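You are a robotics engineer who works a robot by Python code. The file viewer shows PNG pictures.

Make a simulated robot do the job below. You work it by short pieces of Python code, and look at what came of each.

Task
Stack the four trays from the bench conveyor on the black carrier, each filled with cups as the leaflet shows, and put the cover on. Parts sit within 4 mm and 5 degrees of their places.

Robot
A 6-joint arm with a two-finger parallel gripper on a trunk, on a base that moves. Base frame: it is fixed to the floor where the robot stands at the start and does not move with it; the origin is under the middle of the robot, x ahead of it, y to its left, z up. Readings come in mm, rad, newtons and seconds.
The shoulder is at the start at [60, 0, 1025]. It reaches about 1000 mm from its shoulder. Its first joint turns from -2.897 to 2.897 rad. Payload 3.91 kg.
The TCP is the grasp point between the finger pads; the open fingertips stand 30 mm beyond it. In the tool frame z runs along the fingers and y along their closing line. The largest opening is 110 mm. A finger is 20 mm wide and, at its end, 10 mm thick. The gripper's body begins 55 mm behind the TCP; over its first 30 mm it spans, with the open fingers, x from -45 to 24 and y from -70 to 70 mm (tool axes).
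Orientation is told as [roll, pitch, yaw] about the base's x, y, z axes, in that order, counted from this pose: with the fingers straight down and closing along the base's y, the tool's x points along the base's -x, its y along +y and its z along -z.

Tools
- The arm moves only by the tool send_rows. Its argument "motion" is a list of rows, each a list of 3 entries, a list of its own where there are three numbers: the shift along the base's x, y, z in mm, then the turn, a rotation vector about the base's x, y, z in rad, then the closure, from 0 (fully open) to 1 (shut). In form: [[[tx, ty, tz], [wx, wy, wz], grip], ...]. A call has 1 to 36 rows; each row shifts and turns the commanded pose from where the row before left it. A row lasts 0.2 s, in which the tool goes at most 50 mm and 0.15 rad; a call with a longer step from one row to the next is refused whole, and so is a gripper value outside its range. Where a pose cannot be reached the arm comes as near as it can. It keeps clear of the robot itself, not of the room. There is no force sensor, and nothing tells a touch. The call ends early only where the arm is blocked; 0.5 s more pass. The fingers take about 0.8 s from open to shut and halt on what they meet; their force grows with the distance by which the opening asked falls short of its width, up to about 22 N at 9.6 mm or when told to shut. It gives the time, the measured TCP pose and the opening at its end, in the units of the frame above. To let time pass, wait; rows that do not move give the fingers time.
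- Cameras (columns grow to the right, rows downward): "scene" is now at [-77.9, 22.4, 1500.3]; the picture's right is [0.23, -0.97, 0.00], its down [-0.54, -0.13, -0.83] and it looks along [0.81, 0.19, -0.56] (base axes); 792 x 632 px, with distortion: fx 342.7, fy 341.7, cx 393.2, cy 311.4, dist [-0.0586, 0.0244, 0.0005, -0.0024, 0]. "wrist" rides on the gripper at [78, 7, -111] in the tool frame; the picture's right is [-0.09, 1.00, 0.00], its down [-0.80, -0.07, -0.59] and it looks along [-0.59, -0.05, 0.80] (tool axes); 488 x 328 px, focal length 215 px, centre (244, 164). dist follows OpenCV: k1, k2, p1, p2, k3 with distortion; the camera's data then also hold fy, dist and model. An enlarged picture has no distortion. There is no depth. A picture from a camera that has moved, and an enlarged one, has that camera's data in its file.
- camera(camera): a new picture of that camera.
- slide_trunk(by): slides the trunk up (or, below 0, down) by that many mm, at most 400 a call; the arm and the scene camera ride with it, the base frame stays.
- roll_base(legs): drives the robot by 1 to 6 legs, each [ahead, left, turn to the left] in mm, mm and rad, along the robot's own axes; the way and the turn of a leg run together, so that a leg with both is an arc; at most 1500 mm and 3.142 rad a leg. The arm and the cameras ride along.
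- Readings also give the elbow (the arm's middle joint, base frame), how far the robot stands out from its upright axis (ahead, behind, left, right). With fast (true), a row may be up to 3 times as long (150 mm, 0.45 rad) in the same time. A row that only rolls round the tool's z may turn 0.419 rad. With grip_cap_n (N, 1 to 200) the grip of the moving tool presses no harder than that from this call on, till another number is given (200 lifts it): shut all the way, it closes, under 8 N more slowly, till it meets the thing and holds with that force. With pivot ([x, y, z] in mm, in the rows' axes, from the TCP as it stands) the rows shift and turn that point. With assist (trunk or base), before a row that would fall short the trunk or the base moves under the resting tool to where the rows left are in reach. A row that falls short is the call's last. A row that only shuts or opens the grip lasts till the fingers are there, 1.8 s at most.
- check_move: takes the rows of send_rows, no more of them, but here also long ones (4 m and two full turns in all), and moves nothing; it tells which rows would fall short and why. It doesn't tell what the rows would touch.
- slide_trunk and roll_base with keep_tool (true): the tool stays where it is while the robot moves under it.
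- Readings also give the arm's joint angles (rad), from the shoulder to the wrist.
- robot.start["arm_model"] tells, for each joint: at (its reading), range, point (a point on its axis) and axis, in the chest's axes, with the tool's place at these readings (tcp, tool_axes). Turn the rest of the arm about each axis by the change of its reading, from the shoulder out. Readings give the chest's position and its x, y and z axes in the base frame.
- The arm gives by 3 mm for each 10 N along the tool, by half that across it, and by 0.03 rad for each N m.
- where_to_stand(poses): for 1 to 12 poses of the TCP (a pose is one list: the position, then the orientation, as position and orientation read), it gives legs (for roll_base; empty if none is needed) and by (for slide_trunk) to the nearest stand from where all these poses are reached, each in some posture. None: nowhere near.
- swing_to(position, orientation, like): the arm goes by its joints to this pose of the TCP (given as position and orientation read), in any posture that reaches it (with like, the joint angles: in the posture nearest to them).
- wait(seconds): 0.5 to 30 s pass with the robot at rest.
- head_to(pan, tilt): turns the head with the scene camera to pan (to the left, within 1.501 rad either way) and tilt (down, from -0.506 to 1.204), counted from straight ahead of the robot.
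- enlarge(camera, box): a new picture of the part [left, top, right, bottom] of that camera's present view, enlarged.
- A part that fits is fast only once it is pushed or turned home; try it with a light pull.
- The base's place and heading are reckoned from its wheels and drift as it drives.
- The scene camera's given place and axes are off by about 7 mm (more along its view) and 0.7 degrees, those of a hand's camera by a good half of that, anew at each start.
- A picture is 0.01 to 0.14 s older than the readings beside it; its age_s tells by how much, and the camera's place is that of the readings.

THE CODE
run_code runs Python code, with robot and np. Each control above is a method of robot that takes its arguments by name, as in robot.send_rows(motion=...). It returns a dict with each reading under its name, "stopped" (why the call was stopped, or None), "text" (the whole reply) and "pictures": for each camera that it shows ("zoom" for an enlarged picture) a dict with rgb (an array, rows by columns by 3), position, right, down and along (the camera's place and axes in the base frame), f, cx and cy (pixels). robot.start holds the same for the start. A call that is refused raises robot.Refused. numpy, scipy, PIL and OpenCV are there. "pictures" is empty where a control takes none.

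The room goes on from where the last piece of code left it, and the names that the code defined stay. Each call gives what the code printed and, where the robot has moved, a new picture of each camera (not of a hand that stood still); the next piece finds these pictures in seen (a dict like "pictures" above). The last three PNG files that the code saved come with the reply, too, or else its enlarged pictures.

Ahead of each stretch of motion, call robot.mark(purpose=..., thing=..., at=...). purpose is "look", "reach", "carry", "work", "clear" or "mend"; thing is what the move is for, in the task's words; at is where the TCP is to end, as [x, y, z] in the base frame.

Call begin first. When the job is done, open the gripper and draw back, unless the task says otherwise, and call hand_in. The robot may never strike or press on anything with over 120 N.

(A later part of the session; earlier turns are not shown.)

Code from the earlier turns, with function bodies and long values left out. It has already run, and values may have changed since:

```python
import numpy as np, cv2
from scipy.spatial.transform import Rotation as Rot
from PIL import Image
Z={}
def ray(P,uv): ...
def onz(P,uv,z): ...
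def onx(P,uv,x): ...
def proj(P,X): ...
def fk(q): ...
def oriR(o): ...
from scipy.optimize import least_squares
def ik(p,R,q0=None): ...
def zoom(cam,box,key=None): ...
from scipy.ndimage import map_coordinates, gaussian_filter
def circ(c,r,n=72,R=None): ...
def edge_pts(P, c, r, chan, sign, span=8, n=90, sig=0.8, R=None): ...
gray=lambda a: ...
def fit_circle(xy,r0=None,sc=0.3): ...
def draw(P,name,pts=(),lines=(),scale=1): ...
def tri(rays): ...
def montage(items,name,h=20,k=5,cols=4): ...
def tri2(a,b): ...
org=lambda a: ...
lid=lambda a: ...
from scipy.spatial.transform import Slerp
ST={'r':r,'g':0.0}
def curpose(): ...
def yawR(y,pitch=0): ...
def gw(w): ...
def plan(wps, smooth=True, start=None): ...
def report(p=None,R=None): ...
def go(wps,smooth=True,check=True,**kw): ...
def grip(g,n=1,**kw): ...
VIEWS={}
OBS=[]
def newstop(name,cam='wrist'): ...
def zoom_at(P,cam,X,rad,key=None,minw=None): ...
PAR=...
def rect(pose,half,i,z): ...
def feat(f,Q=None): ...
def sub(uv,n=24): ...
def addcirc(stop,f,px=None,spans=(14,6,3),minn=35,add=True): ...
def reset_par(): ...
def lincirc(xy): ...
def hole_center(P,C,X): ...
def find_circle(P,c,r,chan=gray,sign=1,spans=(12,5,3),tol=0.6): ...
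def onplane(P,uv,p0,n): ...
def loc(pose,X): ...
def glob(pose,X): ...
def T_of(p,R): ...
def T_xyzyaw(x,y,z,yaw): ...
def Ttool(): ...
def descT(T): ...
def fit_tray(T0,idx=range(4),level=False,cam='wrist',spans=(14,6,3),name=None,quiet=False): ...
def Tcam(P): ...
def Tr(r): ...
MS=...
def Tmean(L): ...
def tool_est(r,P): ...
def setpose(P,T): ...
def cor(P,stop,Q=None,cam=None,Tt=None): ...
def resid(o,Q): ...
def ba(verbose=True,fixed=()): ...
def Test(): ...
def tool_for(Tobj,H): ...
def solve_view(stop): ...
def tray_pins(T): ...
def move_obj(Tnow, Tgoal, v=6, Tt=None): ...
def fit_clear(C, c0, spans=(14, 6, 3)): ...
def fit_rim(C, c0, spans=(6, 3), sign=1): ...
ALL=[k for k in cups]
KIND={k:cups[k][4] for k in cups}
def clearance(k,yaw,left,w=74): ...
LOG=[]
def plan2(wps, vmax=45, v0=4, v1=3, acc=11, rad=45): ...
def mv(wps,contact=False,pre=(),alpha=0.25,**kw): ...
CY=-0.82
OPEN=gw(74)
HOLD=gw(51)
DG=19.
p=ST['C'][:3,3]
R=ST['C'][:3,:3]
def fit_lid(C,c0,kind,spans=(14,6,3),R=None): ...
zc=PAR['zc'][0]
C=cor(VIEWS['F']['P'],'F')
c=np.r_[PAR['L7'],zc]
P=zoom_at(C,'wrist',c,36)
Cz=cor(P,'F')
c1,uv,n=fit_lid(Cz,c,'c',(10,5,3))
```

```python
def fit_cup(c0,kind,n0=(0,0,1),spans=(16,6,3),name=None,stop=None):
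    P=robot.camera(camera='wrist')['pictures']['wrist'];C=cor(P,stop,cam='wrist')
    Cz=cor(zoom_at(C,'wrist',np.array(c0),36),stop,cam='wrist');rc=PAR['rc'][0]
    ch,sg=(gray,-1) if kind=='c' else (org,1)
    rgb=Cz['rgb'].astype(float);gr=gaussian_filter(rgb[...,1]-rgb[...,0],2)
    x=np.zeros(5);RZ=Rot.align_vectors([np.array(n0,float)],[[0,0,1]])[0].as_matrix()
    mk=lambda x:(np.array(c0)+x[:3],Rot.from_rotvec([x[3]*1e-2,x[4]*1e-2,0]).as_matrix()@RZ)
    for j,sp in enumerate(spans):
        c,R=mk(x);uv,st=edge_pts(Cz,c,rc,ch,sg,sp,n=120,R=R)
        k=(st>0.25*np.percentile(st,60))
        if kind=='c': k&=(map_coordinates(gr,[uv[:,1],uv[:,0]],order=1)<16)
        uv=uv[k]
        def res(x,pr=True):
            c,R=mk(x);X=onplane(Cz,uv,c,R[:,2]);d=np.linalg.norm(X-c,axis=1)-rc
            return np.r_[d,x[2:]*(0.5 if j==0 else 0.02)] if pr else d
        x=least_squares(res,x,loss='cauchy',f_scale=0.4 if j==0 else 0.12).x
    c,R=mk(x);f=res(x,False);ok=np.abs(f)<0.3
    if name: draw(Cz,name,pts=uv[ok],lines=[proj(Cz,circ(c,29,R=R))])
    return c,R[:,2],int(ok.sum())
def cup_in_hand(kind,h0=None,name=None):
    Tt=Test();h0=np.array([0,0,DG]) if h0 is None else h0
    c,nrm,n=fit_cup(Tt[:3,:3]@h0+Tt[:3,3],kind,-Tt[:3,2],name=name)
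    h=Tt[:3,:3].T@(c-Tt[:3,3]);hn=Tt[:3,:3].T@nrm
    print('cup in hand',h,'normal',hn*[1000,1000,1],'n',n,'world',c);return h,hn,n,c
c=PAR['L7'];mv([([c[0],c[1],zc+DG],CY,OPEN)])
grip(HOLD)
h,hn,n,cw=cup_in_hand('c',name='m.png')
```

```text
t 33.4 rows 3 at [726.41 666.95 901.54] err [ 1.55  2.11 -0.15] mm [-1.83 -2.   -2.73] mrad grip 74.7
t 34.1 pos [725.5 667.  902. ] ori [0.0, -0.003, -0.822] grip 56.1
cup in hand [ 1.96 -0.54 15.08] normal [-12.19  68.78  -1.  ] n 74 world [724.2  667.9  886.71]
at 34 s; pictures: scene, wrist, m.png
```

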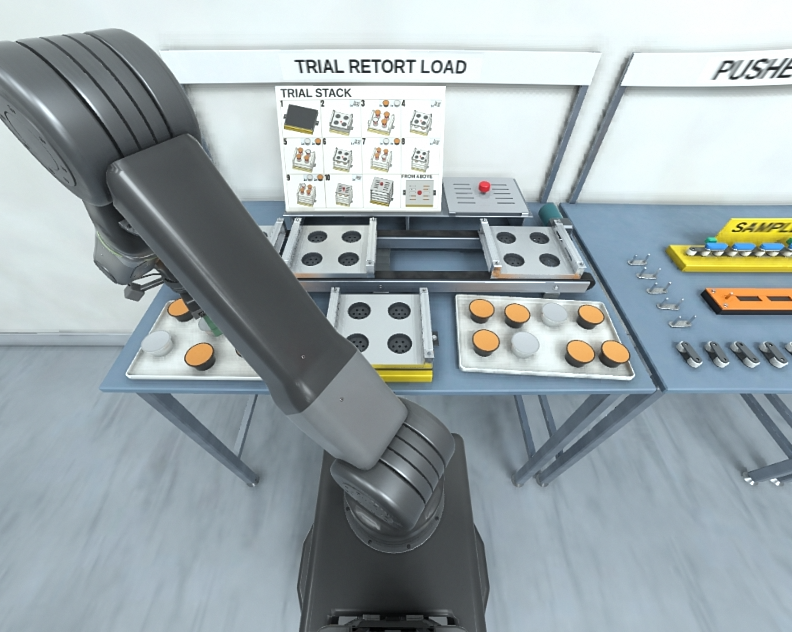

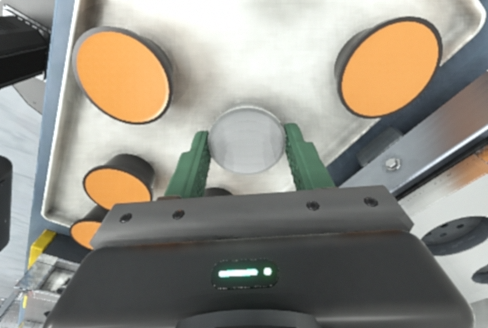

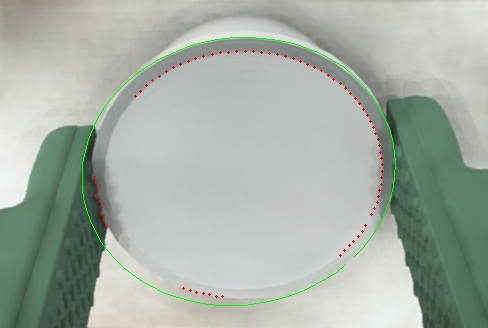

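```python
def fit_cup(c0,kind,n0=(0,0,1),name=None,stop=None,starts=None,cam='wrist'):
    P=robot.camera(camera=cam)['pictures'][cam];C=cor(P,stop,cam=cam)
    Cz=cor(zoom_at(C,cam,np.array(c0),37),stop,cam=cam);rc=PAR['rc'][0]
    ch,sg=(gray,-1) if kind=='c' else (org,1)
    rgb=Cz['rgb'].astype(float);gr=gaussian_filter(rgb[...,1]-rgb[...,0],2)
    RZ=Rot.align_vectors([np.array(n0,float)],[[0,0,1]])[0].as_matrix()
    mk=lambda x:(np.array(c0)+x[:3],Rot.from_rotvec([x[3]*1e-2,x[4]*1e-2,0]).as_matrix()@RZ)
    spans=(6,4,2.5) if kind=='c' else (18,6,3)
    if starts is None: starts=[(0,0)]+([(a,b) for a in(-1.7,0,1.7) for b in(-1.7,0,1.7) if (a or b)] if kind=='c' else [])
    best=None
    for s0 in starts:
        x=np.r_[s0,0,0,0.]
        for j,sp in enumerate(spans):
            c,R=mk(x);uv,st=edge_pts(Cz,c,rc,ch,sg,sp,n=120,R=R)
            if len(uv)<12: break
            k=(st>0.25*np.percentile(st,60))&(st>0.02)
            if kind=='c': k&=(map_coordinates(gr,[uv[:,1],uv[:,0]],order=1)<16)
            uv=uv[k]
            if len(uv)<12: break
            def res(x,pr=True):
                c,R=mk(x);X=onplane(Cz,uv,c,R[:,2]);d=np.linalg.norm(X-c,axis=1)-rc
                return np.r_[d,x[2:]*(0.5 if j==0 else 0.05)] if pr else d
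            x=least_squares(res,x,loss='cauchy',f_scale=0.4 if j==0 else 0.12).x
        else:
            ok=np.abs(res(x,False))<0.25
            if best is None or ok.sum()>best[0]: best=(int(ok.sum()),x.copy(),uv[ok])
            if best[0]>100: break
    c,R=mk(best[1])
    if name: draw(Cz,name,pts=best[2],lines=[proj(Cz,circ(c,29,R=R))])
    return c,R[:,2],best[0]
h,hn,n,cw=cup_in_hand('c',name='m.png')
```

```text
cup in hand [-0.05 -0.06 19.88] normal [-4.24  0.5  -1.  ] n 105 world [725.93 666.75 881.92]
at 34 s; pictures: m.png
```

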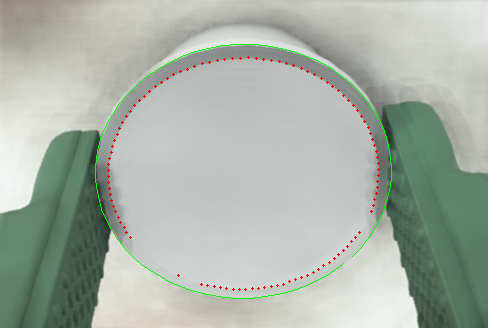

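```python
def carry_cup(h,s,i,what,above=4):
    X=feat(('spocket',s,i))[0];R=yawR(CY);top=X+[0,0,17];tcp=top-R@h
    robot.mark(purpose="carry",thing=what,at=[float(a) for a in tcp])
    p=ST['C'][:3,3];zt_=X[2]+30+14+28+h[2]+8
    d=tcp[:2]-p[:2];L=np.linalg.norm(d);d/=L
    # up out of the pan, over the rail, down to the pocket
    side=abs(p[1]-PAR['car'][1])-108-29          # gap from the cup's rim to the stack
    run=np.clip(side-55,0,0.45*L)
    z1=min(zt_,p[2]+55) if run>30 else zt_
    w=[(np.r_[p[:2],z1],CY,None)]
    if run>30: w.append((np.r_[p[:2]+d*run,zt_],CY,None))
    w+=[(np.r_[tcp[:2],zt_],CY,None),(tcp+[0,0,11+above],CY,None)]
    return mv(w,rad=28),tcp
Te,tcp=carry_cup(h,'s1',0,'clear cup into the front-left pocket of tray 1')
h,hn,n,cw=cup_in_hand('c',h,name='m.png');print('pocket',feat(('spocket','s1',0))[0])
```

```text
t 37.4 rows 15 at [680.5  335.83 945.62] err [-0.64 -1.21  1.18] mm [-3.67 -0.45 -1.44] mrad grip 56.1
cup in hand [-0.04 -0.08 19.84] normal [-4.18  0.91 -1.  ] n 111 world [680.48 335.67 925.78]
pocket [681.13 336.96 892.56]
at 37 s; pictures: scene, wrist, m.png
```

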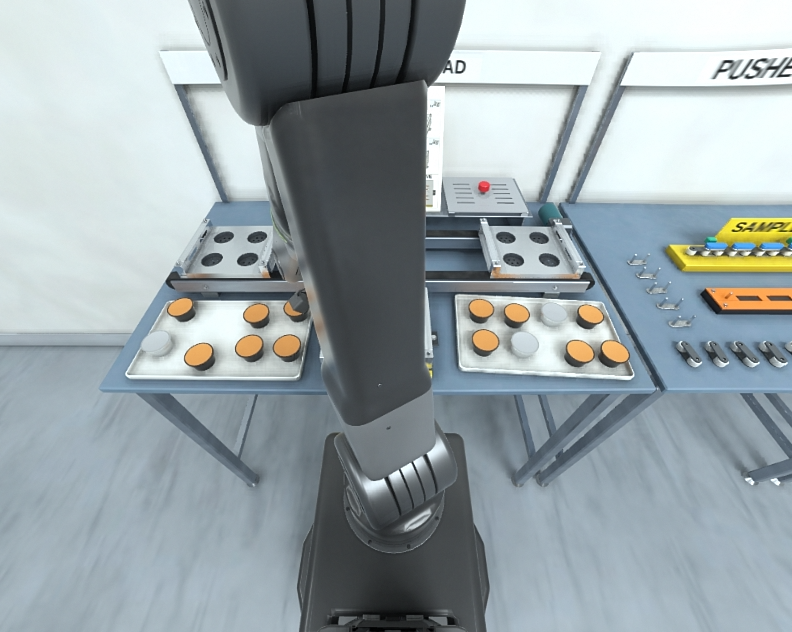

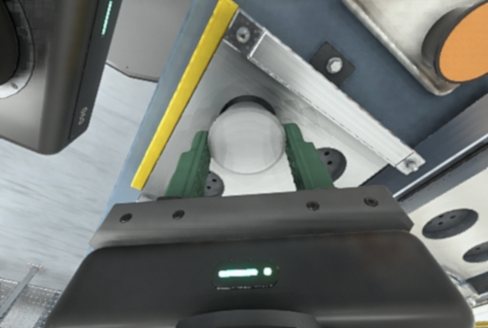

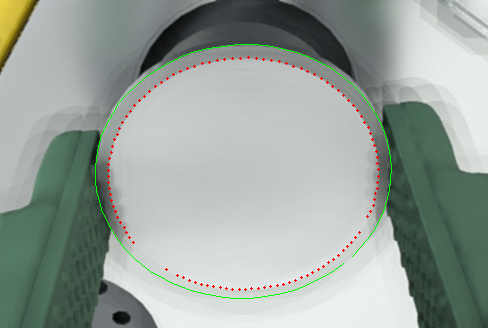

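```python
def see_pocket(X,cupc,name=None):
    P=robot.camera(camera='wrist')['pictures']['wrist'];C=cor(P,None,cam='wrist')
    Cz=cor(zoom_at(C,'wrist',X,34),None,cam='wrist');c=np.array(X,float);rp=PAR['rp'][0]
    for sp in(16,7,3):
        uv,st=edge_pts(Cz,c,rp,gray,1,sp,n=180)
        vis=np.linalg.norm(onz(Cz,uv,cupc[2]-1.5)[:,:2]-cupc[:2],axis=1)>32
        xy=onz(Cz,uv,c[2])[:,:2];d=Cz['position'][:2]-c[:2];d/=np.linalg.norm(d)
        k=vis&((xy-c[:2])@d>6);k&=st>0.3*np.percentile(st[k],70)
        x,res=fit_circle(xy[k],rp,0.2);c[:2]=x[:2]
    ok=np.abs(res)<0.25
    if name: draw(Cz,name,pts=uv[k][ok],lines=[proj(Cz,circ(c,rp))])
    return c,int(ok.sum())
X=feat(('spocket','s1',0))[0];Xs,n=see_pocket(X,cw,'m.png');print(X,Xs,n,'cup bottom',cw-28*(Test()[:3,:3]@hn))
```

```text
Traceback (most recent call last):
  File "code40", line 14, in <module>
    X=feat(('spocket','s1',0))[0];Xs,n=see_pocket(X,cw,'m.png');print(X,Xs,n,'cup bottom',cw-28*(Test()[:3,:3]@hn))
                                       ~~~~~~~~~~^^^^^^^^^^^^^^
  File "code40", line 9, in see_pocket
    k=vis&((xy-c[:2])@d>6);k&=st>0.3*np.percentile(st[k],70)
                                     ~~~~~~~~~~~~~^^^^^^^^^^
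IndexError: index -1 is out of bounds for axis 0 with size 0
at 37 s; pictures: 198_zoom.png
```

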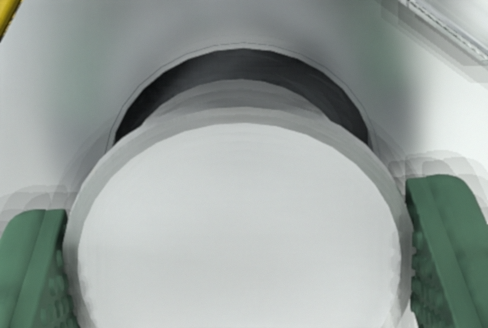

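```python
def see_pocket(X,cupc,name=None):
    P=robot.camera(camera='wrist')['pictures']['wrist'];C=cor(P,None,cam='wrist')
    Cz=cor(zoom_at(C,'wrist',X,34),None,cam='wrist');c=np.array(X,float);rp=PAR['rp'][0]
    for sp in(16,7,3):
        uv,st=edge_pts(Cz,c,rp,gray,1,sp,n=180)
        vis=np.linalg.norm(onz(Cz,uv,cupc[2]-1.5)[:,:2]-cupc[:2],axis=1)>32
        xy=onz(Cz,uv,c[2])[:,:2];d=Cz['position'][:2]-c[:2];d/=np.linalg.norm(d)
        k=vis&((xy-c[:2])@d>6)
        if k.sum()<8: return np.array(X,float),0
        k&=st>0.3*np.percentile(st[k],70)
        s=least_squares(lambda p:np.linalg.norm(xy[k]-p,axis=1)-rp,c[:2],loss='cauchy',f_scale=0.2);c[:2]=s.x;res=s.fun
    ok=np.abs(res)<0.25
    if name: draw(Cz,name,pts=uv[k][ok],lines=[proj(Cz,circ(c,rp))])
    return c,int(ok.sum())
X=feat(('spocket','s1',0))[0];Xs,n=see_pocket(X,cw,'m.png');print(X,Xs,n,'cup bottom',cw-28*(Test()[:3,:3]@hn))
```

```text
[681.13 336.96 892.56] [680.67 336.92 892.56] 61 cup bottom [680.39 335.64 897.78]
at 37 s; pictures: m.png
```

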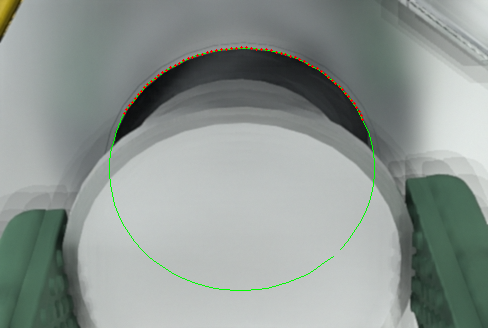

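```python
def seat_cup(kind,h,s,i):
    X=feat(('spocket',s,i))[0]
    h,hn,n,cw=cup_in_hand(kind,h);bot=cw-28*(Test()[:3,:3]@hn)
    Xs,m=see_pocket(X,cw)
    print('pocket',X,'seen',Xs,m,'bottom',bot)
    assert n>50 and np.linalg.norm(Xs-X)<3 and np.linalg.norm(hn[:2])<0.06
    if m<20: Xs=X
    d=np.r_[Xs[:2]-bot[:2],X[2]-11-bot[2]-0.6];assert np.linalg.norm(d[:2])<5
    p=ST['C'][:3,3];R=ST['C'][:3,:3]
    mv([(p+d*[1,1,0.25],R,None),(p+d,R,None)],contact=True,vmax=7,v0=3,v1=3)
    h2,hn2,n,cw=cup_in_hand(kind,h)
    print('rim above plate %.1f, off centre %s'%(cw[2]-X[2],cw[:2]-X[:2]))
    assert abs(cw[2]-X[2]-17)<3 and np.linalg.norm(hn2[:2])<0.06
seat_cup('c',h,'s1',0)
```

```text
cup in hand [-0.03 -0.09 19.81] normal [-4.76  1.29 -1.  ] n 111 world [680.46 335.67 925.81]
pocket [681.13 336.96 892.56] seen [680.67 336.92 892.56] 61 bottom [680.35 335.64 897.81]
t 38.3 rows 3 at [681.79 337.34 931.15] err [ 0.5  -0.67  3.26] mm [-0.69 -2.33 -1.24] mrad grip 56.4
cup in hand [-0.1  -0.09 19.39] normal [-4.03  1.75 -1.  ] n 111 world [681.85 337.17 911.76]
rim above plate 19.2, off centre [0.71 0.21]
at 38 s; pictures: scene, wrist, 204_zoom.png, 207_zoom.png, 214_zoom.png
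```

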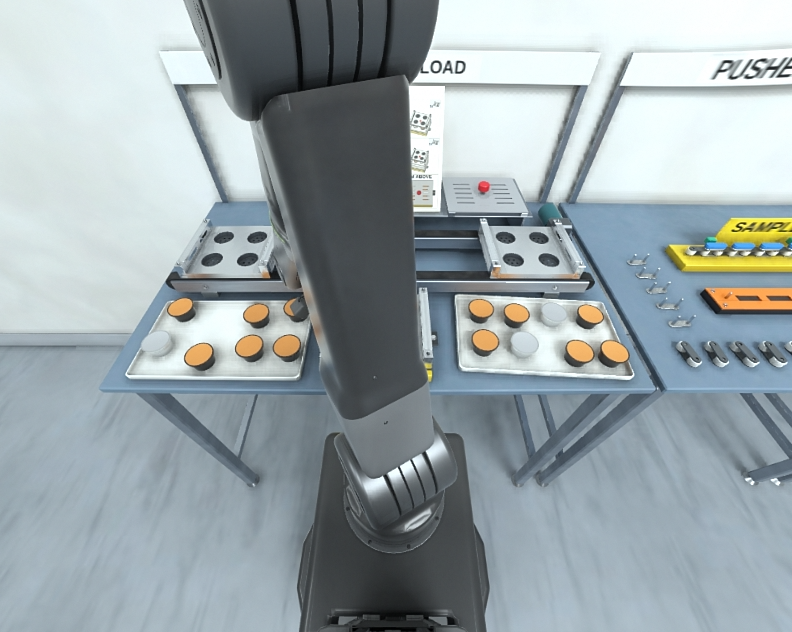

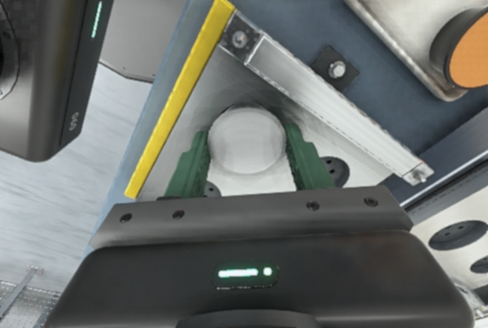

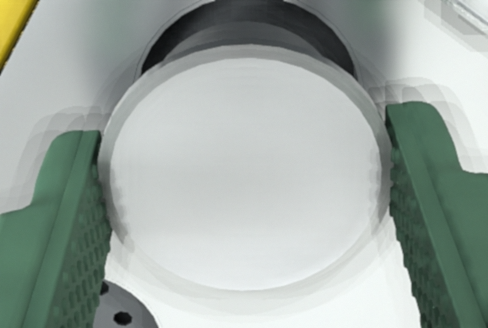

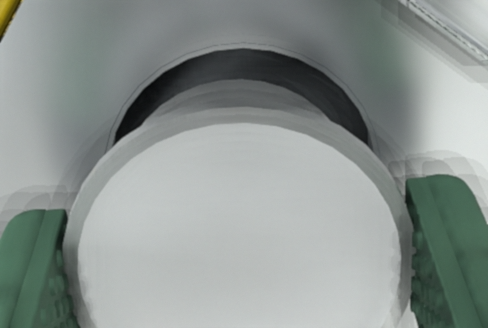

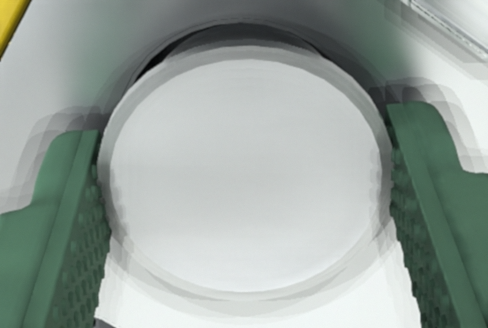

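```python
REL=gw(70);LEFT=[k for k in ALL if k!='L7']
def release(what,g=REL):
    p=ST['C'][:3,3];robot.mark(purpose="clear",thing=what,at=[float(p[0]),float(p[1]),float(p[2]+50)]);grip(g)
def reach_cup(k,s,what):
    c=PAR[k];zc=PAR['zc'][0];goal=np.r_[c,zc+DG]
    assert clearance(k,CY,LEFT)>8,clearance(k,CY,LEFT)
    robot.mark(purpose="reach",thing=what,at=[float(a) for a in goal])
    p=ST['C'][:3,3];R=ST['C'][:3,:3];zt_=PAR[s][2]+30+30+22
    d=c-p[:2];L=np.linalg.norm(d);d/=L
    side=abs(c[1]-PAR['car'][1])-108;run=np.clip(side-105,0,0.45*L)
    w=[(np.r_[p[:2],zt_],R,None)]
    if run>30: w+=[(np.r_[c-d*run,zt_],CY,OPEN),(np.r_[c,min(zt_,goal[2]+65)],CY,OPEN)]
    else: w+=[(np.r_[c,zt_],CY,OPEN)]
    w.append((goal,CY,OPEN))
    return mv(w,rad=28)
def check_before_grip(k):
    c=np.r_[PAR[k],PAR['zc'][0]];Tt=Test();cw,nr,n=fit_cup(c,KIND[k]);h=Tt[:3,:3].T@(cw-Tt[:3,3])
    print(k,'seen',cw,'d',cw-c,'in tool',h,'n',n);assert n>60 and np.abs(h[:2]).max()<3.5 and abs(h[2]-DG)<3.5
    return h
release('clear cup in tray 1')
reach_cup('L5','s1','orange cup for tray 1')
check_before_grip('L5')
grip(HOLD);LEFT.remove('L5')
h,hn,n,cw=cup_in_hand('o',name='m.png')
```

```text
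t 39.1 pos [681.7 337.1 928.5] ori [0.0, -0.003, -0.822] grip 70.2
t 41.8 rows 12 at [781.06 488.97 900.61] err [ 1.23  1.16 -1.08] mm [-0.67  0.56  4.33] mrad grip 73.5
L5 seen [780.05 487.74 882.13] d [ 0.21 -0.08 -0.56] in tool [-0.2  -1.57 18.48] n 120
t 42.7 pos [783.1 489.6 901.5] ori [-0.002, -0.002, -0.815] grip 56.8
cup in hand [ 0.45 -0.06 18.98] normal [-1.7  -1.59 -1.  ] n 120 world [781.75 489.43 882.51]
at 43 s; pictures: scene, wrist, m.png
```

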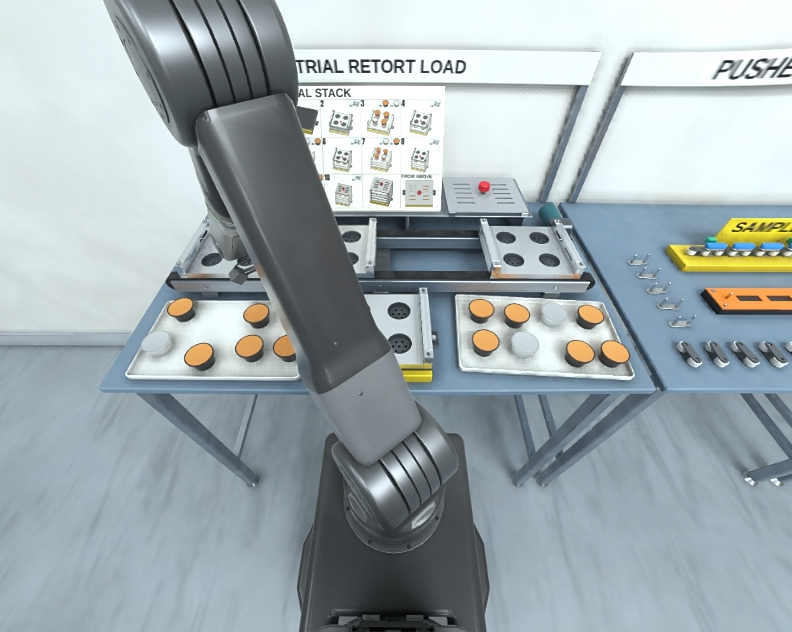

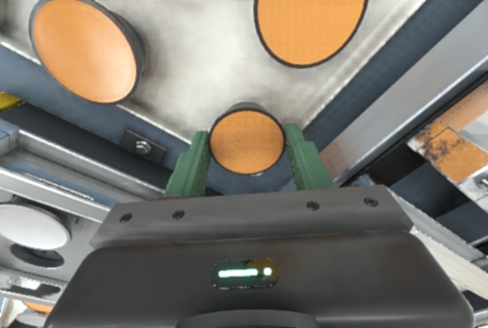

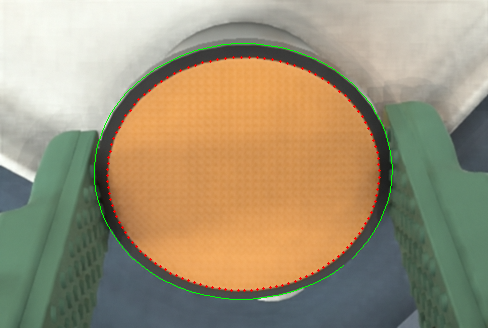

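```python
RIM=18.3
def seat_cup(kind,h,s,i):
    X=feat(('spocket',s,i))[0]
    h,hn,n,cw=cup_in_hand(kind,h);bot=cw-28*(Test()[:3,:3]@hn)
    Xs,m=see_pocket(X,cw)
    print('pocket',X,'seen',Xs,m,'bottom',bot)
    assert n>50 and np.linalg.norm(Xs-X)<3 and np.linalg.norm(hn[:2])<0.06
    if m<20: Xs=X
    d=np.r_[Xs[:2]-bot[:2],X[2]+RIM-cw[2]-0.7];assert np.linalg.norm(d[:2])<5
    p=ST['C'][:3,3];R=ST['C'][:3,:3]
    mv([(p+d*[1,1,0.25],R,None),(p+d,R,None)],contact=True,vmax=7,v0=3,v1=3)
    h2,hn2,n,cw=cup_in_hand(kind,h)
    print('rim above plate %.1f, off centre %s'%(cw[2]-X[2],cw[:2]-X[:2]))
    assert abs(cw[2]-X[2]-RIM)<3 and np.linalg.norm(hn2[:2])<0.06
Te,tcp=carry_cup(h,'s1',3,'orange cup into the back-left pocket of tray 1')
seat_cup('o',h,'s1',3)
```

```text
t 45.2 rows 11 at [768.7  340.55 943.96] err [-0.58 -1.86  0.42] mm [-2.03  1.13  5.5 ] mrad grip 56.8
cup in hand [ 0.45 -0.07 18.96] normal [-1.84 -1.71 -1.  ] n 120 world [768.32 340.8  925.  ]
pocket [768.93 342.7  892.56] seen [767.94 343.12 892.56] 65 bottom [768.29 340.81 897.  ]
t 46.0 rows 3 at [768.21 344.43 930.41] err [-0.58  0.17  1.61] mm [-2.14  1.55  3.06] mrad grip 56.9
cup in hand [ 0.45 -0.07 18.77] normal [-1.31 -0.21 -1.  ] n 120 world [767.81 344.66 911.64]
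rim above plate 19.1, off centre [-1.12  1.97]
at 46 s; pictures: scene, wrist, 235_zoom.png, 238_zoom.png, 245_zoom.png
```

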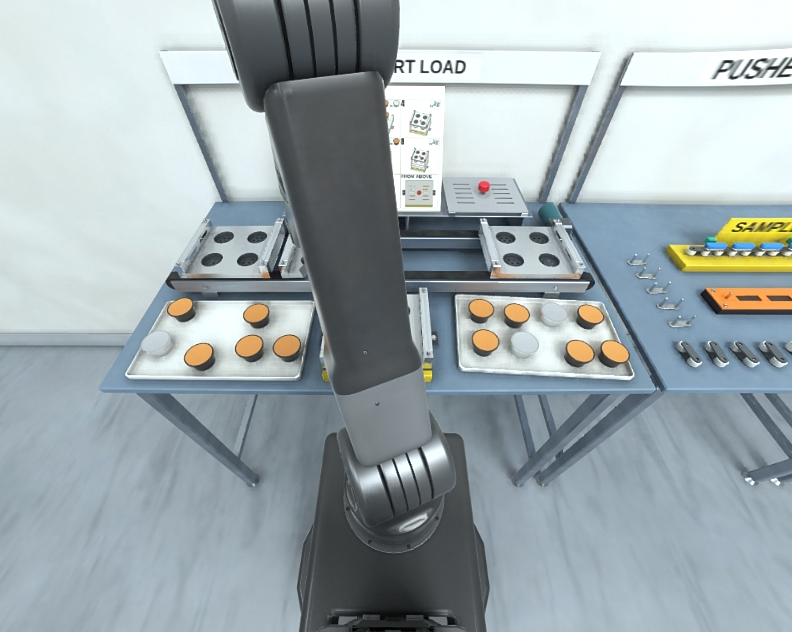

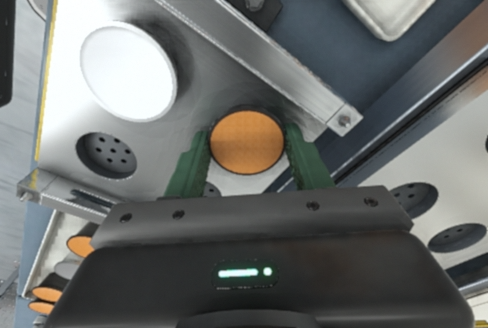

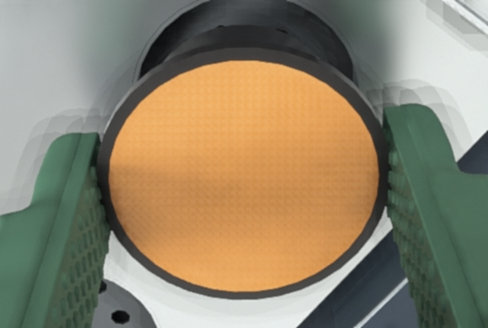

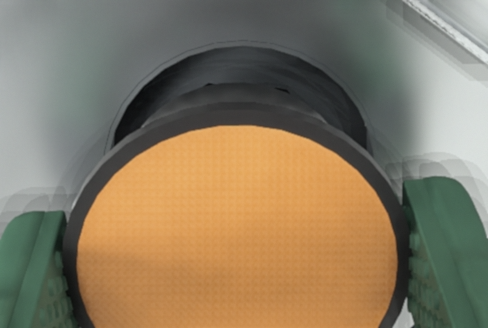

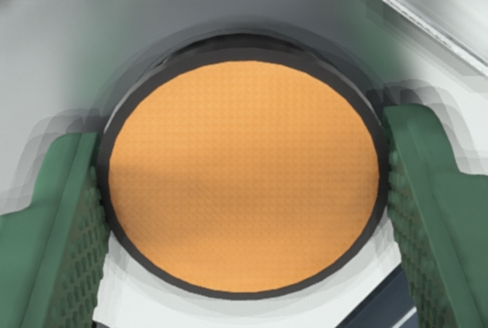

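```python
def seat_cup(kind,h,s,i):
    X=feat(('spocket',s,i))[0]
    h,hn,n,cw=cup_in_hand(kind,h);bot=cw-28*(Test()[:3,:3]@hn)
    Xs,m=see_pocket(X,cw)
    print('pocket',X,'seen',Xs,m,'bottom',bot)
    assert n>50 and np.linalg.norm(Xs-X)<3 and np.linalg.norm(hn[:2])<0.06
    if m<20: Xs=X
    d=np.r_[Xs[:2]-bot[:2]+0.35*LOG[-1][1][:2],X[2]+RIM-cw[2]-0.5];assert np.linalg.norm(d[:2])<5
    p=ST['C'][:3,3];R=ST['C'][:3,:3]
    mv([(p+d*[1,1,0.25],R,None),(p+d,R,None)],contact=True,vmax=7,v0=3,v1=3)
    h2,hn2,n,cw=cup_in_hand(kind,h)
    print('rim above plate %.1f, off centre %s'%(cw[2]-X[2],cw[:2]-X[:2]))
    assert abs(cw[2]-X[2]-RIM)<3 and np.linalg.norm(hn2[:2])<0.06
PN=['front-left','front-right','back-right','back-left']
def pick_cup(k,s,lev):
    nm='clear cup' if KIND[k]=='c' else 'orange cup'
    reach_cup(k,s,'%s for tray %d'%(nm,lev))
    h=check_before_grip(k)
    grip(HOLD);LEFT.remove(k);assert 53<ST['r']['grip_width']<60
    h,hn,n,cw=cup_in_hand(KIND[k],np.array([h[0],0,h[2]]))
    assert n>50 and np.abs(h[:2]).max()<4 and np.linalg.norm(hn[:2])<0.06
    return h
def place_cup(k,h,s,i,lev):
    nm='clear cup' if KIND[k]=='c' else 'orange cup'
    carry_cup(h,s,i,'%s into the %s pocket of tray %d'%(nm,PN[i],lev))
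    seat_cup(KIND[k],h,s,i)
    release('%s in tray %d'%(nm,lev))
release('orange cup in tray 1')
h=pick_cup('L1','s1',1)
place_cup('L1',h,'s1',1,1)
```

```text
t 46.8 pos [768.2 344.8 928.8] ori [-0.004, -0.002, -0.815] grip 69.7
t 49.4 rows 11 at [670.95 480.73 901.64] err [-1.49  0.47 -0.05] mm [ 3.52 -3.12  2.86] mrad grip 73.7
L1 seen [671.9  480.75 882.69] d [-0.54  0.5   0.  ] in tool [-0.64  0.62 18.96] n 120
t 50.2 pos [671.9 479.9 901.7] ori [0.005, -0.001, -0.819] grip 56.9
cup in hand [-0.21 -0.06 19.64] normal [ 0.24  4.65 -1.  ] n 120 world [671.91 479.83 882.36]
t 53.9 rows 13 at [686.86 249.86 945.4 ] err [0.09 0.51 1.2 ] mm [-0.43 -1.95 -4.85] mrad grip 56.9
cup in hand [-0.23 -0.06 19.65] normal [ 0.29  5.23 -1.  ] n 120 world [687.01 249.64 925.75]
pocket [686.87 249.16 892.56] seen [686.43 250.02 892.56] 60 bottom [686.97 249.52 897.75]
t 54.8 rows 3 at [687.44 249.97 931.38] err [ 1.16 -0.19  2.27] mm [-0.12 -3.83 -4.06] mrad grip 56.9
cup in hand [-0.22 -0.07 19.47] normal [ 0.39  2.99 -1.  ] n 120 world [687.63 249.75 911.91]
rim above plate 19.3, off centre [0.76 0.59]
t 55.5 pos [687.6 249.2 929.5] ori [0.003, -0.003, -0.826] grip 69.8
at 56 s; pictures: scene, wrist, 265_zoom.png, 268_zoom.png, 275_zoom.png
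```

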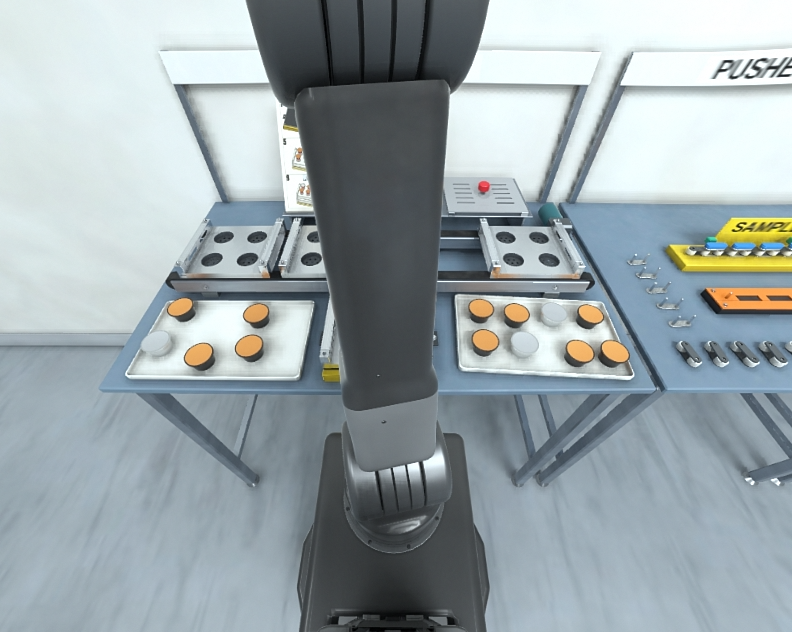

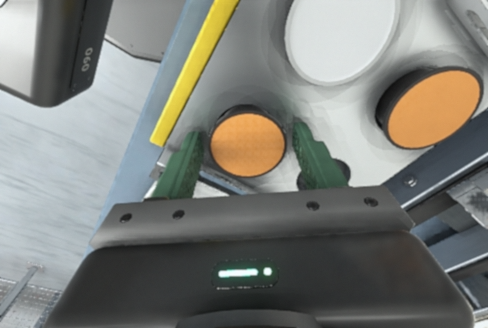

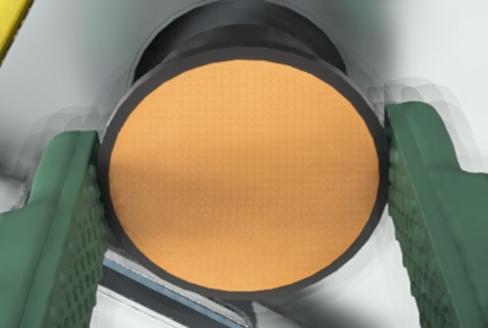

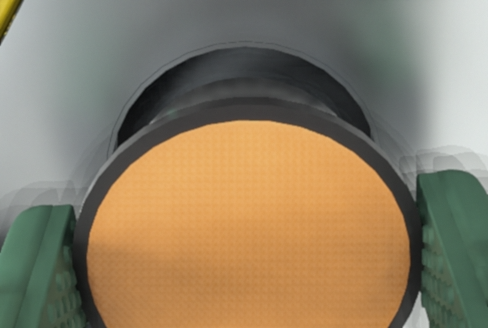

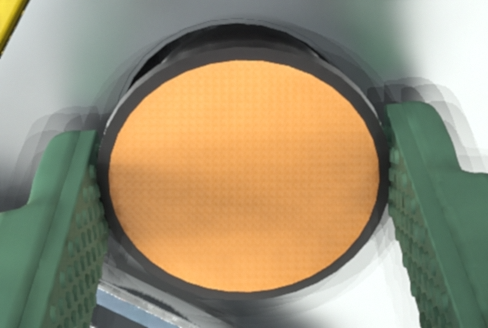

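```python
RIM=18.8
for i,kd in((3,'o'),(1,'o')):
    X=feat(('spocket','s1',i))[0];c,nr,n=fit_cup(X+[0,0,19],kd);print(i,c-X,nr,n)
reach_cup('R5','s1','orange cup for tray 1')
h=check_before_grip('R5')
newstop('G')
for k in ['R5','R1','R6']: addcirc('G',('cup',k),spans=(12,5,3))
newstop('SG','scene')
for k in ['L2','L6','L8']: addcirc('SG',('cup',k))
P=zoom('scene',[300,280,432,385]);Image.fromarray(P['rgb']).save('a.png')
ba()
```

```text
3 [-0.47  0.33 20.27] [-0. -0.  1.] 120
1 [ 1.31 -0.54 20.26] [-0.  0.  1.] 120
t 58.9 rows 12 at [804.73  68.38 900.61] err [ 1.23 -0.75 -1.08] mm [ 0.34 -4.07 -3.66] mrad grip 73.9
R5 seen [803.    68.74 882.22] d [-0.5  -0.4  -0.47] in tool [ 1.48 -1.08 18.38] n 120
G ('cup', 'R5') d [-0.67 -0.2 ] r 26.42 sd 0.03 n 90 
G ('cup', 'R1') d [-0.24 -0.27] r 26.41 sd 0.04 n 75 
G ('cup', 'R6') d [-0.39  0.02] r 26.45 sd 0.20 n 59 
SG ('cup', 'L2') d [-0.07  0.01] r 26.48 sd 0.03 n 90 
SG ('cup', 'L6') d [-0.05 -0.04] r 26.49 sd 0.03 n 90 
SG ('cup', 'L8') d [-0.02  0.06] r 26.50 sd 0.04 n 90 
wrist [-2.03, -1.72, -6.92, -2.8, -3.97, 6.41] +- [0.244, 0.488, 1.23, 1.104, 1.113, 1.059]
scene [1.52, 1.94, 18.74, -8.83, -5.49, -4.17] +- [0.931, 0.933, 1.269, 1.05, 1.15, 1.079]
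zt [922.6] +- [1.22]
zc [882.73] +- [1.216]
zp [884.36] +- [1.245]
dzpin [29.57] +- [0.121]
sp [87.98, 87.99] +- [0.045, 0.043]
rp [25.31] +- [0.038]
rc [26.5] +- [0.033]
pp [170.09, 198.05] +- [0.144, 0.135]
car [727.6944, 295.2968, 0.0638] +- [0.549, 0.465, 0.001]
fing [9.5653, 0.398, 30.1138] +- [0.171, 0.329, 0.689]
t1 [930.7994, 674.9299, 0.0634] +- [0.708, 0.528, 0.001]
t2 [946.3234, 431.5365, 0.0631] +- [0.565, 0.492, 0.001]
t3 [966.1174, 190.7234, 0.084] +- [0.52, 0.498, 0.001]
t4 [977.2076, -55.4549, 0.0635] +- [0.62, 0.559, 0.002]
s1 [727.7103, 295.9229, 892.636, 0.065] +- [0.904, 0.492, 1.491, 0.002]
n 101 bad []
at 59 s; pictures: scene, wrist, a.png
```

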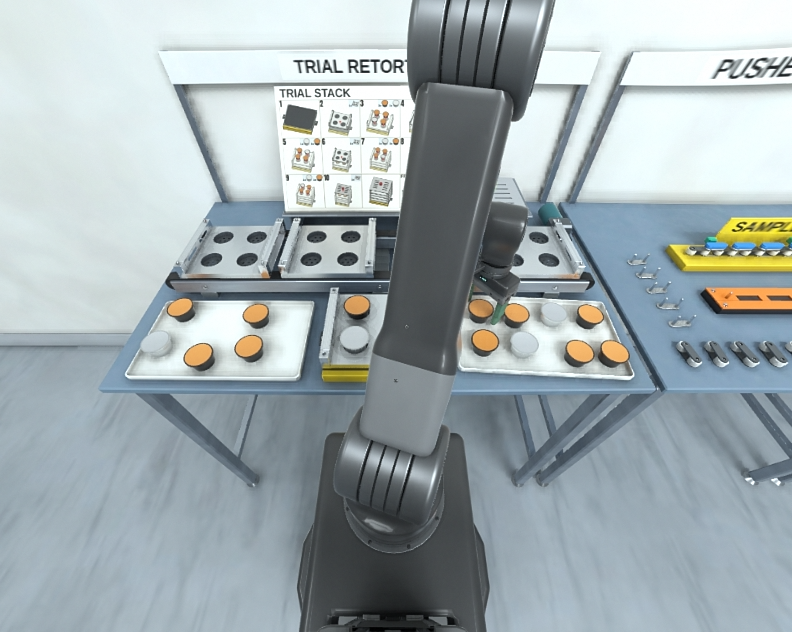

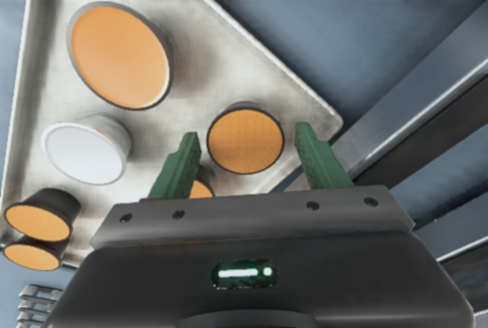

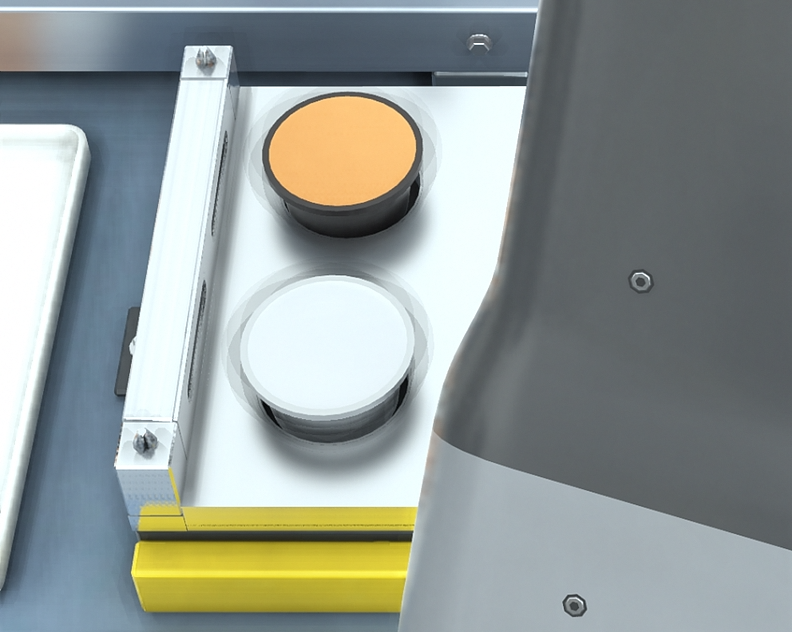

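```python
RIM=19.4
grip(HOLD);LEFT.remove('R5')
h,hn,n,cw=cup_in_hand('o',np.array([h[0],0,h[2]]))
place_cup('R5',h,'s1',2,1)
def check_cups(s,kinds,idx=range(4)):
    for i in idx:
        X=feat(('spocket',s,i))[0]
        try:
            c,nr,n=fit_cup(X+[0,0,RIM],kinds[i]);print(PN[i],'off',c-X,'tilt(deg) %.1f'%np.degrees(np.arccos(nr[2])),'n',n)
        except Exception as e: print(PN[i],'not measured',repr(e))
check_cups('s1','cooo')
```

```text
t 59.7 pos [805.1  69.5 901. ] ori [0.006, -0.001, -0.818] grip 57.1
cup in hand [ 1.09 -0.05 18.65] normal [ 0.38  6.51 -1.  ] n 120 world [804.1   70.54 882.23]
t 62.7 rows 12 at [774.24 254.91 943.78] err [-1.01  0.8   0.49] mm [-0.17 -0.32  0.13] mrad grip 57.1
cup in hand [ 1.07 -0.05 18.62] normal [-0.38  6.02 -1.  ] n 120 world [773.47 255.66 925.16]
pocket [774.47 254.88 892.64] seen [773.48 255.15 892.64] 53 bottom [773.35 255.55 897.16]
t 63.6 rows 3 at [773.63 255.12 930.94] err [-1.14  0.93  1.15] mm [ 0.38 -0.88  1.76] mrad grip 57.1
cup in hand [ 1.08 -0.07 18.56] normal [-0.59  4.66 -1.  ] n 120 world [772.86 255.87 912.37]
rim above plate 19.7, off centre [-1.61  0.99]
t 64.4 pos [775.6 255.5 929.8] ori [0.0, -0.001, -0.819] grip 70.3
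front-left not measured TypeError("'NoneType' object is not subscriptable")
front-right off [ 0.6   0.56 20.1 ] tilt(deg) 0.3 n 115
back-right off [-0.96  0.88 20.33] tilt(deg) 0.1 n 120
back-left off [-1.16  1.45 20.07] tilt(deg) 0.4 n 75
at 64 s; pictures: scene, wrist, 324_zoom.png, 326_zoom.png, 328_zoom.png
```

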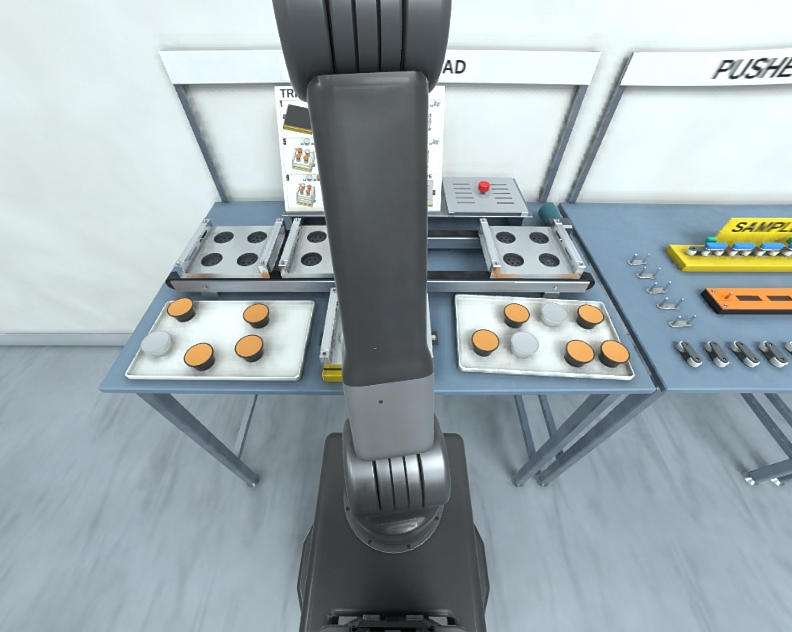

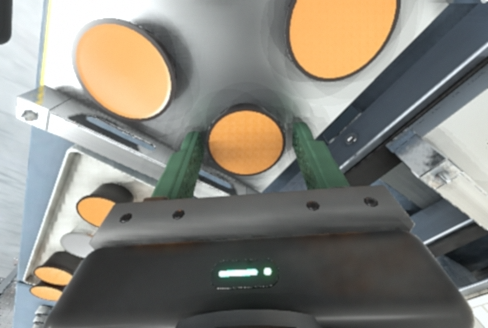

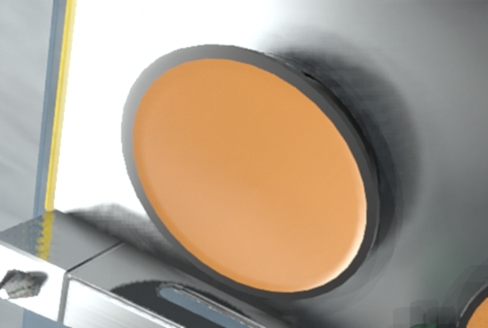

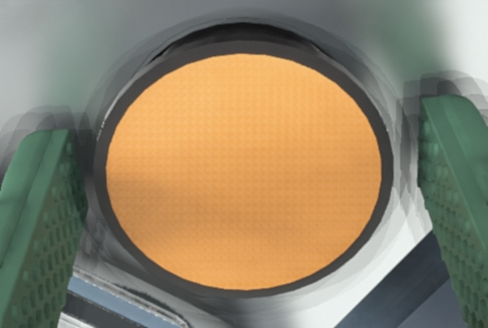

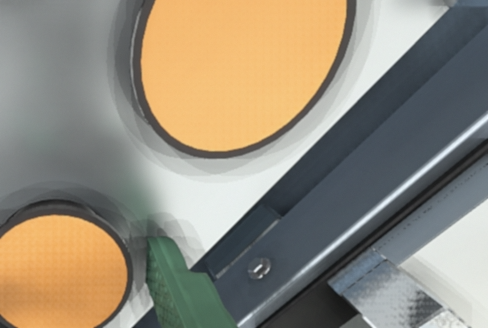

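```python
ORD=['first','second','third','fourth']
def pick_tray(t,s,lev):
    q=PAR[t];zt=PAR['zt'][0];yaw=q[2]-np.pi/4;goal=np.r_[q[:2],zt+22.5]
    robot.mark(purpose="reach",thing="%s tray on the conveyor"%ORD[lev-1],at=[float(a) for a in goal])
    p=ST['C'][:3,3];R=ST['C'][:3,:3];z1=max(PAR[s][2],zt)+30+30+25
    mv([(np.r_[p[:2],z1],R,None),(np.r_[q[:2],max(zt+85,z1-30)],yaw,gw(96)),(goal,yaw,gw(96))],rad=28)
    Tt=Test();T=fit_tray(T_xyzyaw(q[0],q[1],zt,q[2]));H=np.linalg.inv(Tt)@T;print('before grip',descT(H))
    assert np.abs(H[:2,3]).max()<3.5 and abs(H[2,3]-22.5)<2
    grip(1.0);assert 70<ST['r']['grip_width']<78
    Tt=Test();T=fit_tray(Tt@T_of([H[0,3]*.5,0,H[2,3]],H[:3,:3]));H=np.linalg.inv(Tt)@T;print('in hand',descT(H))
    return H
H=pick_tray('t2','s1',2)
```

```text
t 68.4 rows 14 at [945.65 431.57 943.56] err [-0.68  0.03 -1.55] mm [-2.64  3.22 -3.31] mrad grip 96.3
tray p [945.81 431.55 921.62] rpy(mrad) [ 0.02  1.21 63.12] n 237 / 259 sd 0.042
before grip p [-0.14  0.18 21.93] rpy(mrad) [-3139.14     2.17  2352.89]
t 70.0 pos [945.3 431.2 943.4] ori [-0.004, 0.002, -0.722] grip 73.5
tray p [945.92 431.1  921.98] rpy(mrad) [ 0.02  1.51 62.89] n 204 / 231 sd 0.048
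in hand p [-0.37 -0.07 22.27] rpy(mrad) [-3139.28     2.4   2356.43]
at 70 s; pictures: scene, wrist, 344_zoom.png, 345_zoom.png, 346_zoom.png
```

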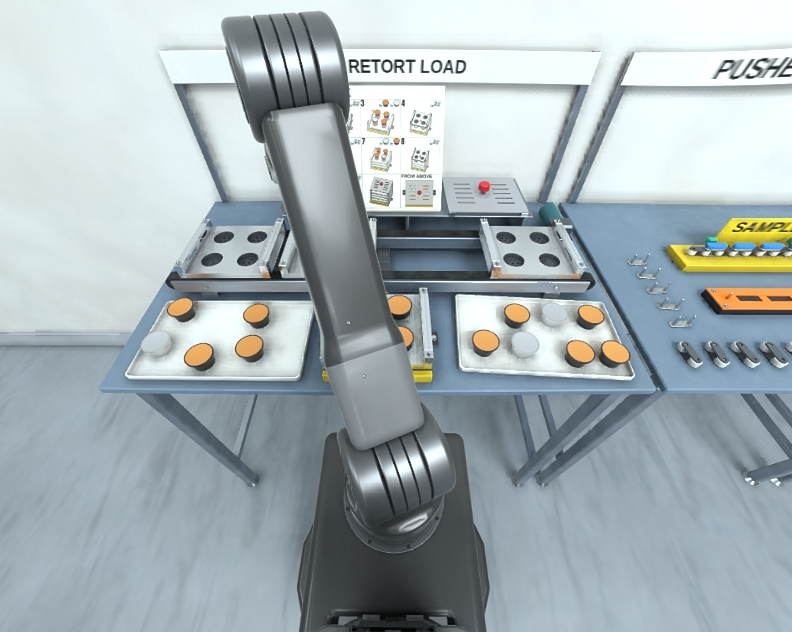

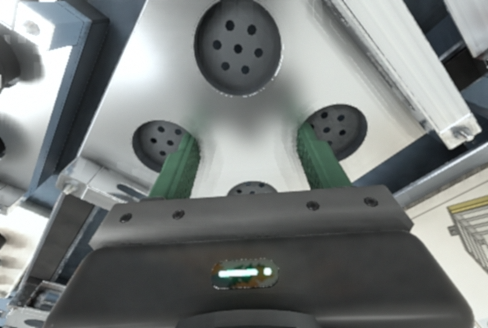

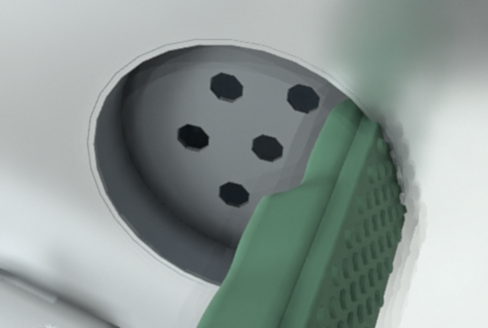

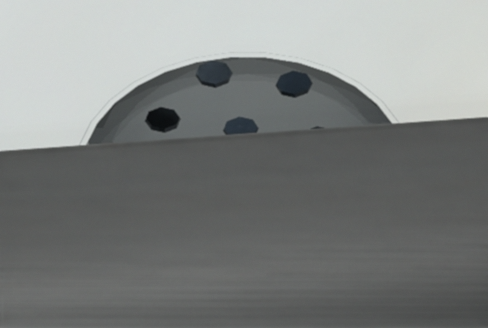

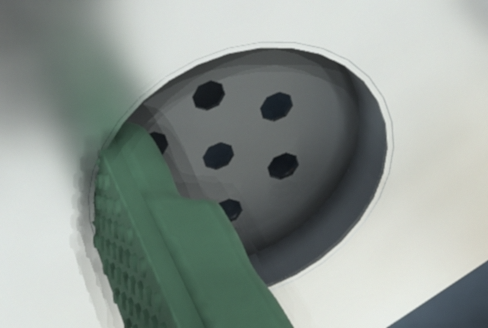

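```python
def carry_tray(H,s,lev,pitch=37.5):
    q=PAR[s];car=PAR['car']
    goal=T_xyzyaw((q[0]+car[0])/2 if False else q[0],q[1],q[2]+pitch,q[3]);pg,Rg=tool_for(goal,H)
    robot.mark(purpose="carry",thing="%s tray onto the stack"%ORD[lev-1],at=[float(a) for a in pg])
    p=ST['C'][:3,3];R=ST['C'][:3,:3];z1=max(p[2]+55,pg[2]+42)
    mv([(np.r_[p[:2],z1],R,None),(np.r_[pg[:2],z1],Rg,None),(pg+[0,0,13],Rg,None)],rad=24,vmax=38,acc=8)
    return goal
def look_tray(H,tag,anch):
    Tt=Test();Tw=fit_tray(Tt@H);H2=np.linalg.inv(Tt)@Tw;print('in hand',descT(H2))
    S=newstop(tag,'scene')
    for k in anch: addcirc(tag,('cup',k))
    solve_view(tag);C=cor(S,tag);TP=tray_pins(Tw)
    pzs=[zoom_at(C,'scene',TP[i]-[0,0,20],30) for i in range(4)]
    montage([(P,proj(cor(P,tag),TP[i])) for i,P in enumerate(pzs)],'m.png',h=20,k=7,cols=4)
    Image.fromarray(np.hstack([pzs[0]['rgb'][150:480,230:560],pzs[1]['rgb'][150:480,230:560]])).resize((1320,660),Image.BICUBIC).save('a.png')
    return Tw,H2,pzs
goal=carry_tray(H,'s1',2);print('goal',descT(goal))
Tw,H,pzs=look_tray(H,'SH',['L2','L6','R1','R6'])
```

```text
t 74.0 rows 15 at [728.41 298.18 964.78] err [ 0.88  1.91 -0.63] mm [ 0.91  2.52 -1.13] mrad grip 73.5
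goal p [727.71 295.92 930.14] rpy(mrad) [ 0.    0.   65.03]
tray p [728.54 297.85 942.5 ] rpy(mrad) [ 0.7   2.53 63.97] n 199 / 221 sd 0.044
in hand p [-0.38 -0.07 22.27] rpy(mrad) [-3139.66     2.32  2356.37]
SH ('cup', 'L2') d [-0.01 -0.01] r 26.48 sd 0.03 n 90 
SH ('cup', 'L6') d [ 0.01 -0.05] r 26.49 sd 0.03 n 90 
SH ('cup', 'R1') d [ 0.03 -0.03] r 26.48 sd 0.03 n 90 
SH ('cup', 'R6') d [ 0.15 -0.08] r 26.49 sd 0.03 n 90 
view SH [ 0.06 -0.09 -0.01  0.19  0.12 -0.01] cost 0.1 4
at 74 s; pictures: scene, wrist, m.png, a.png
```

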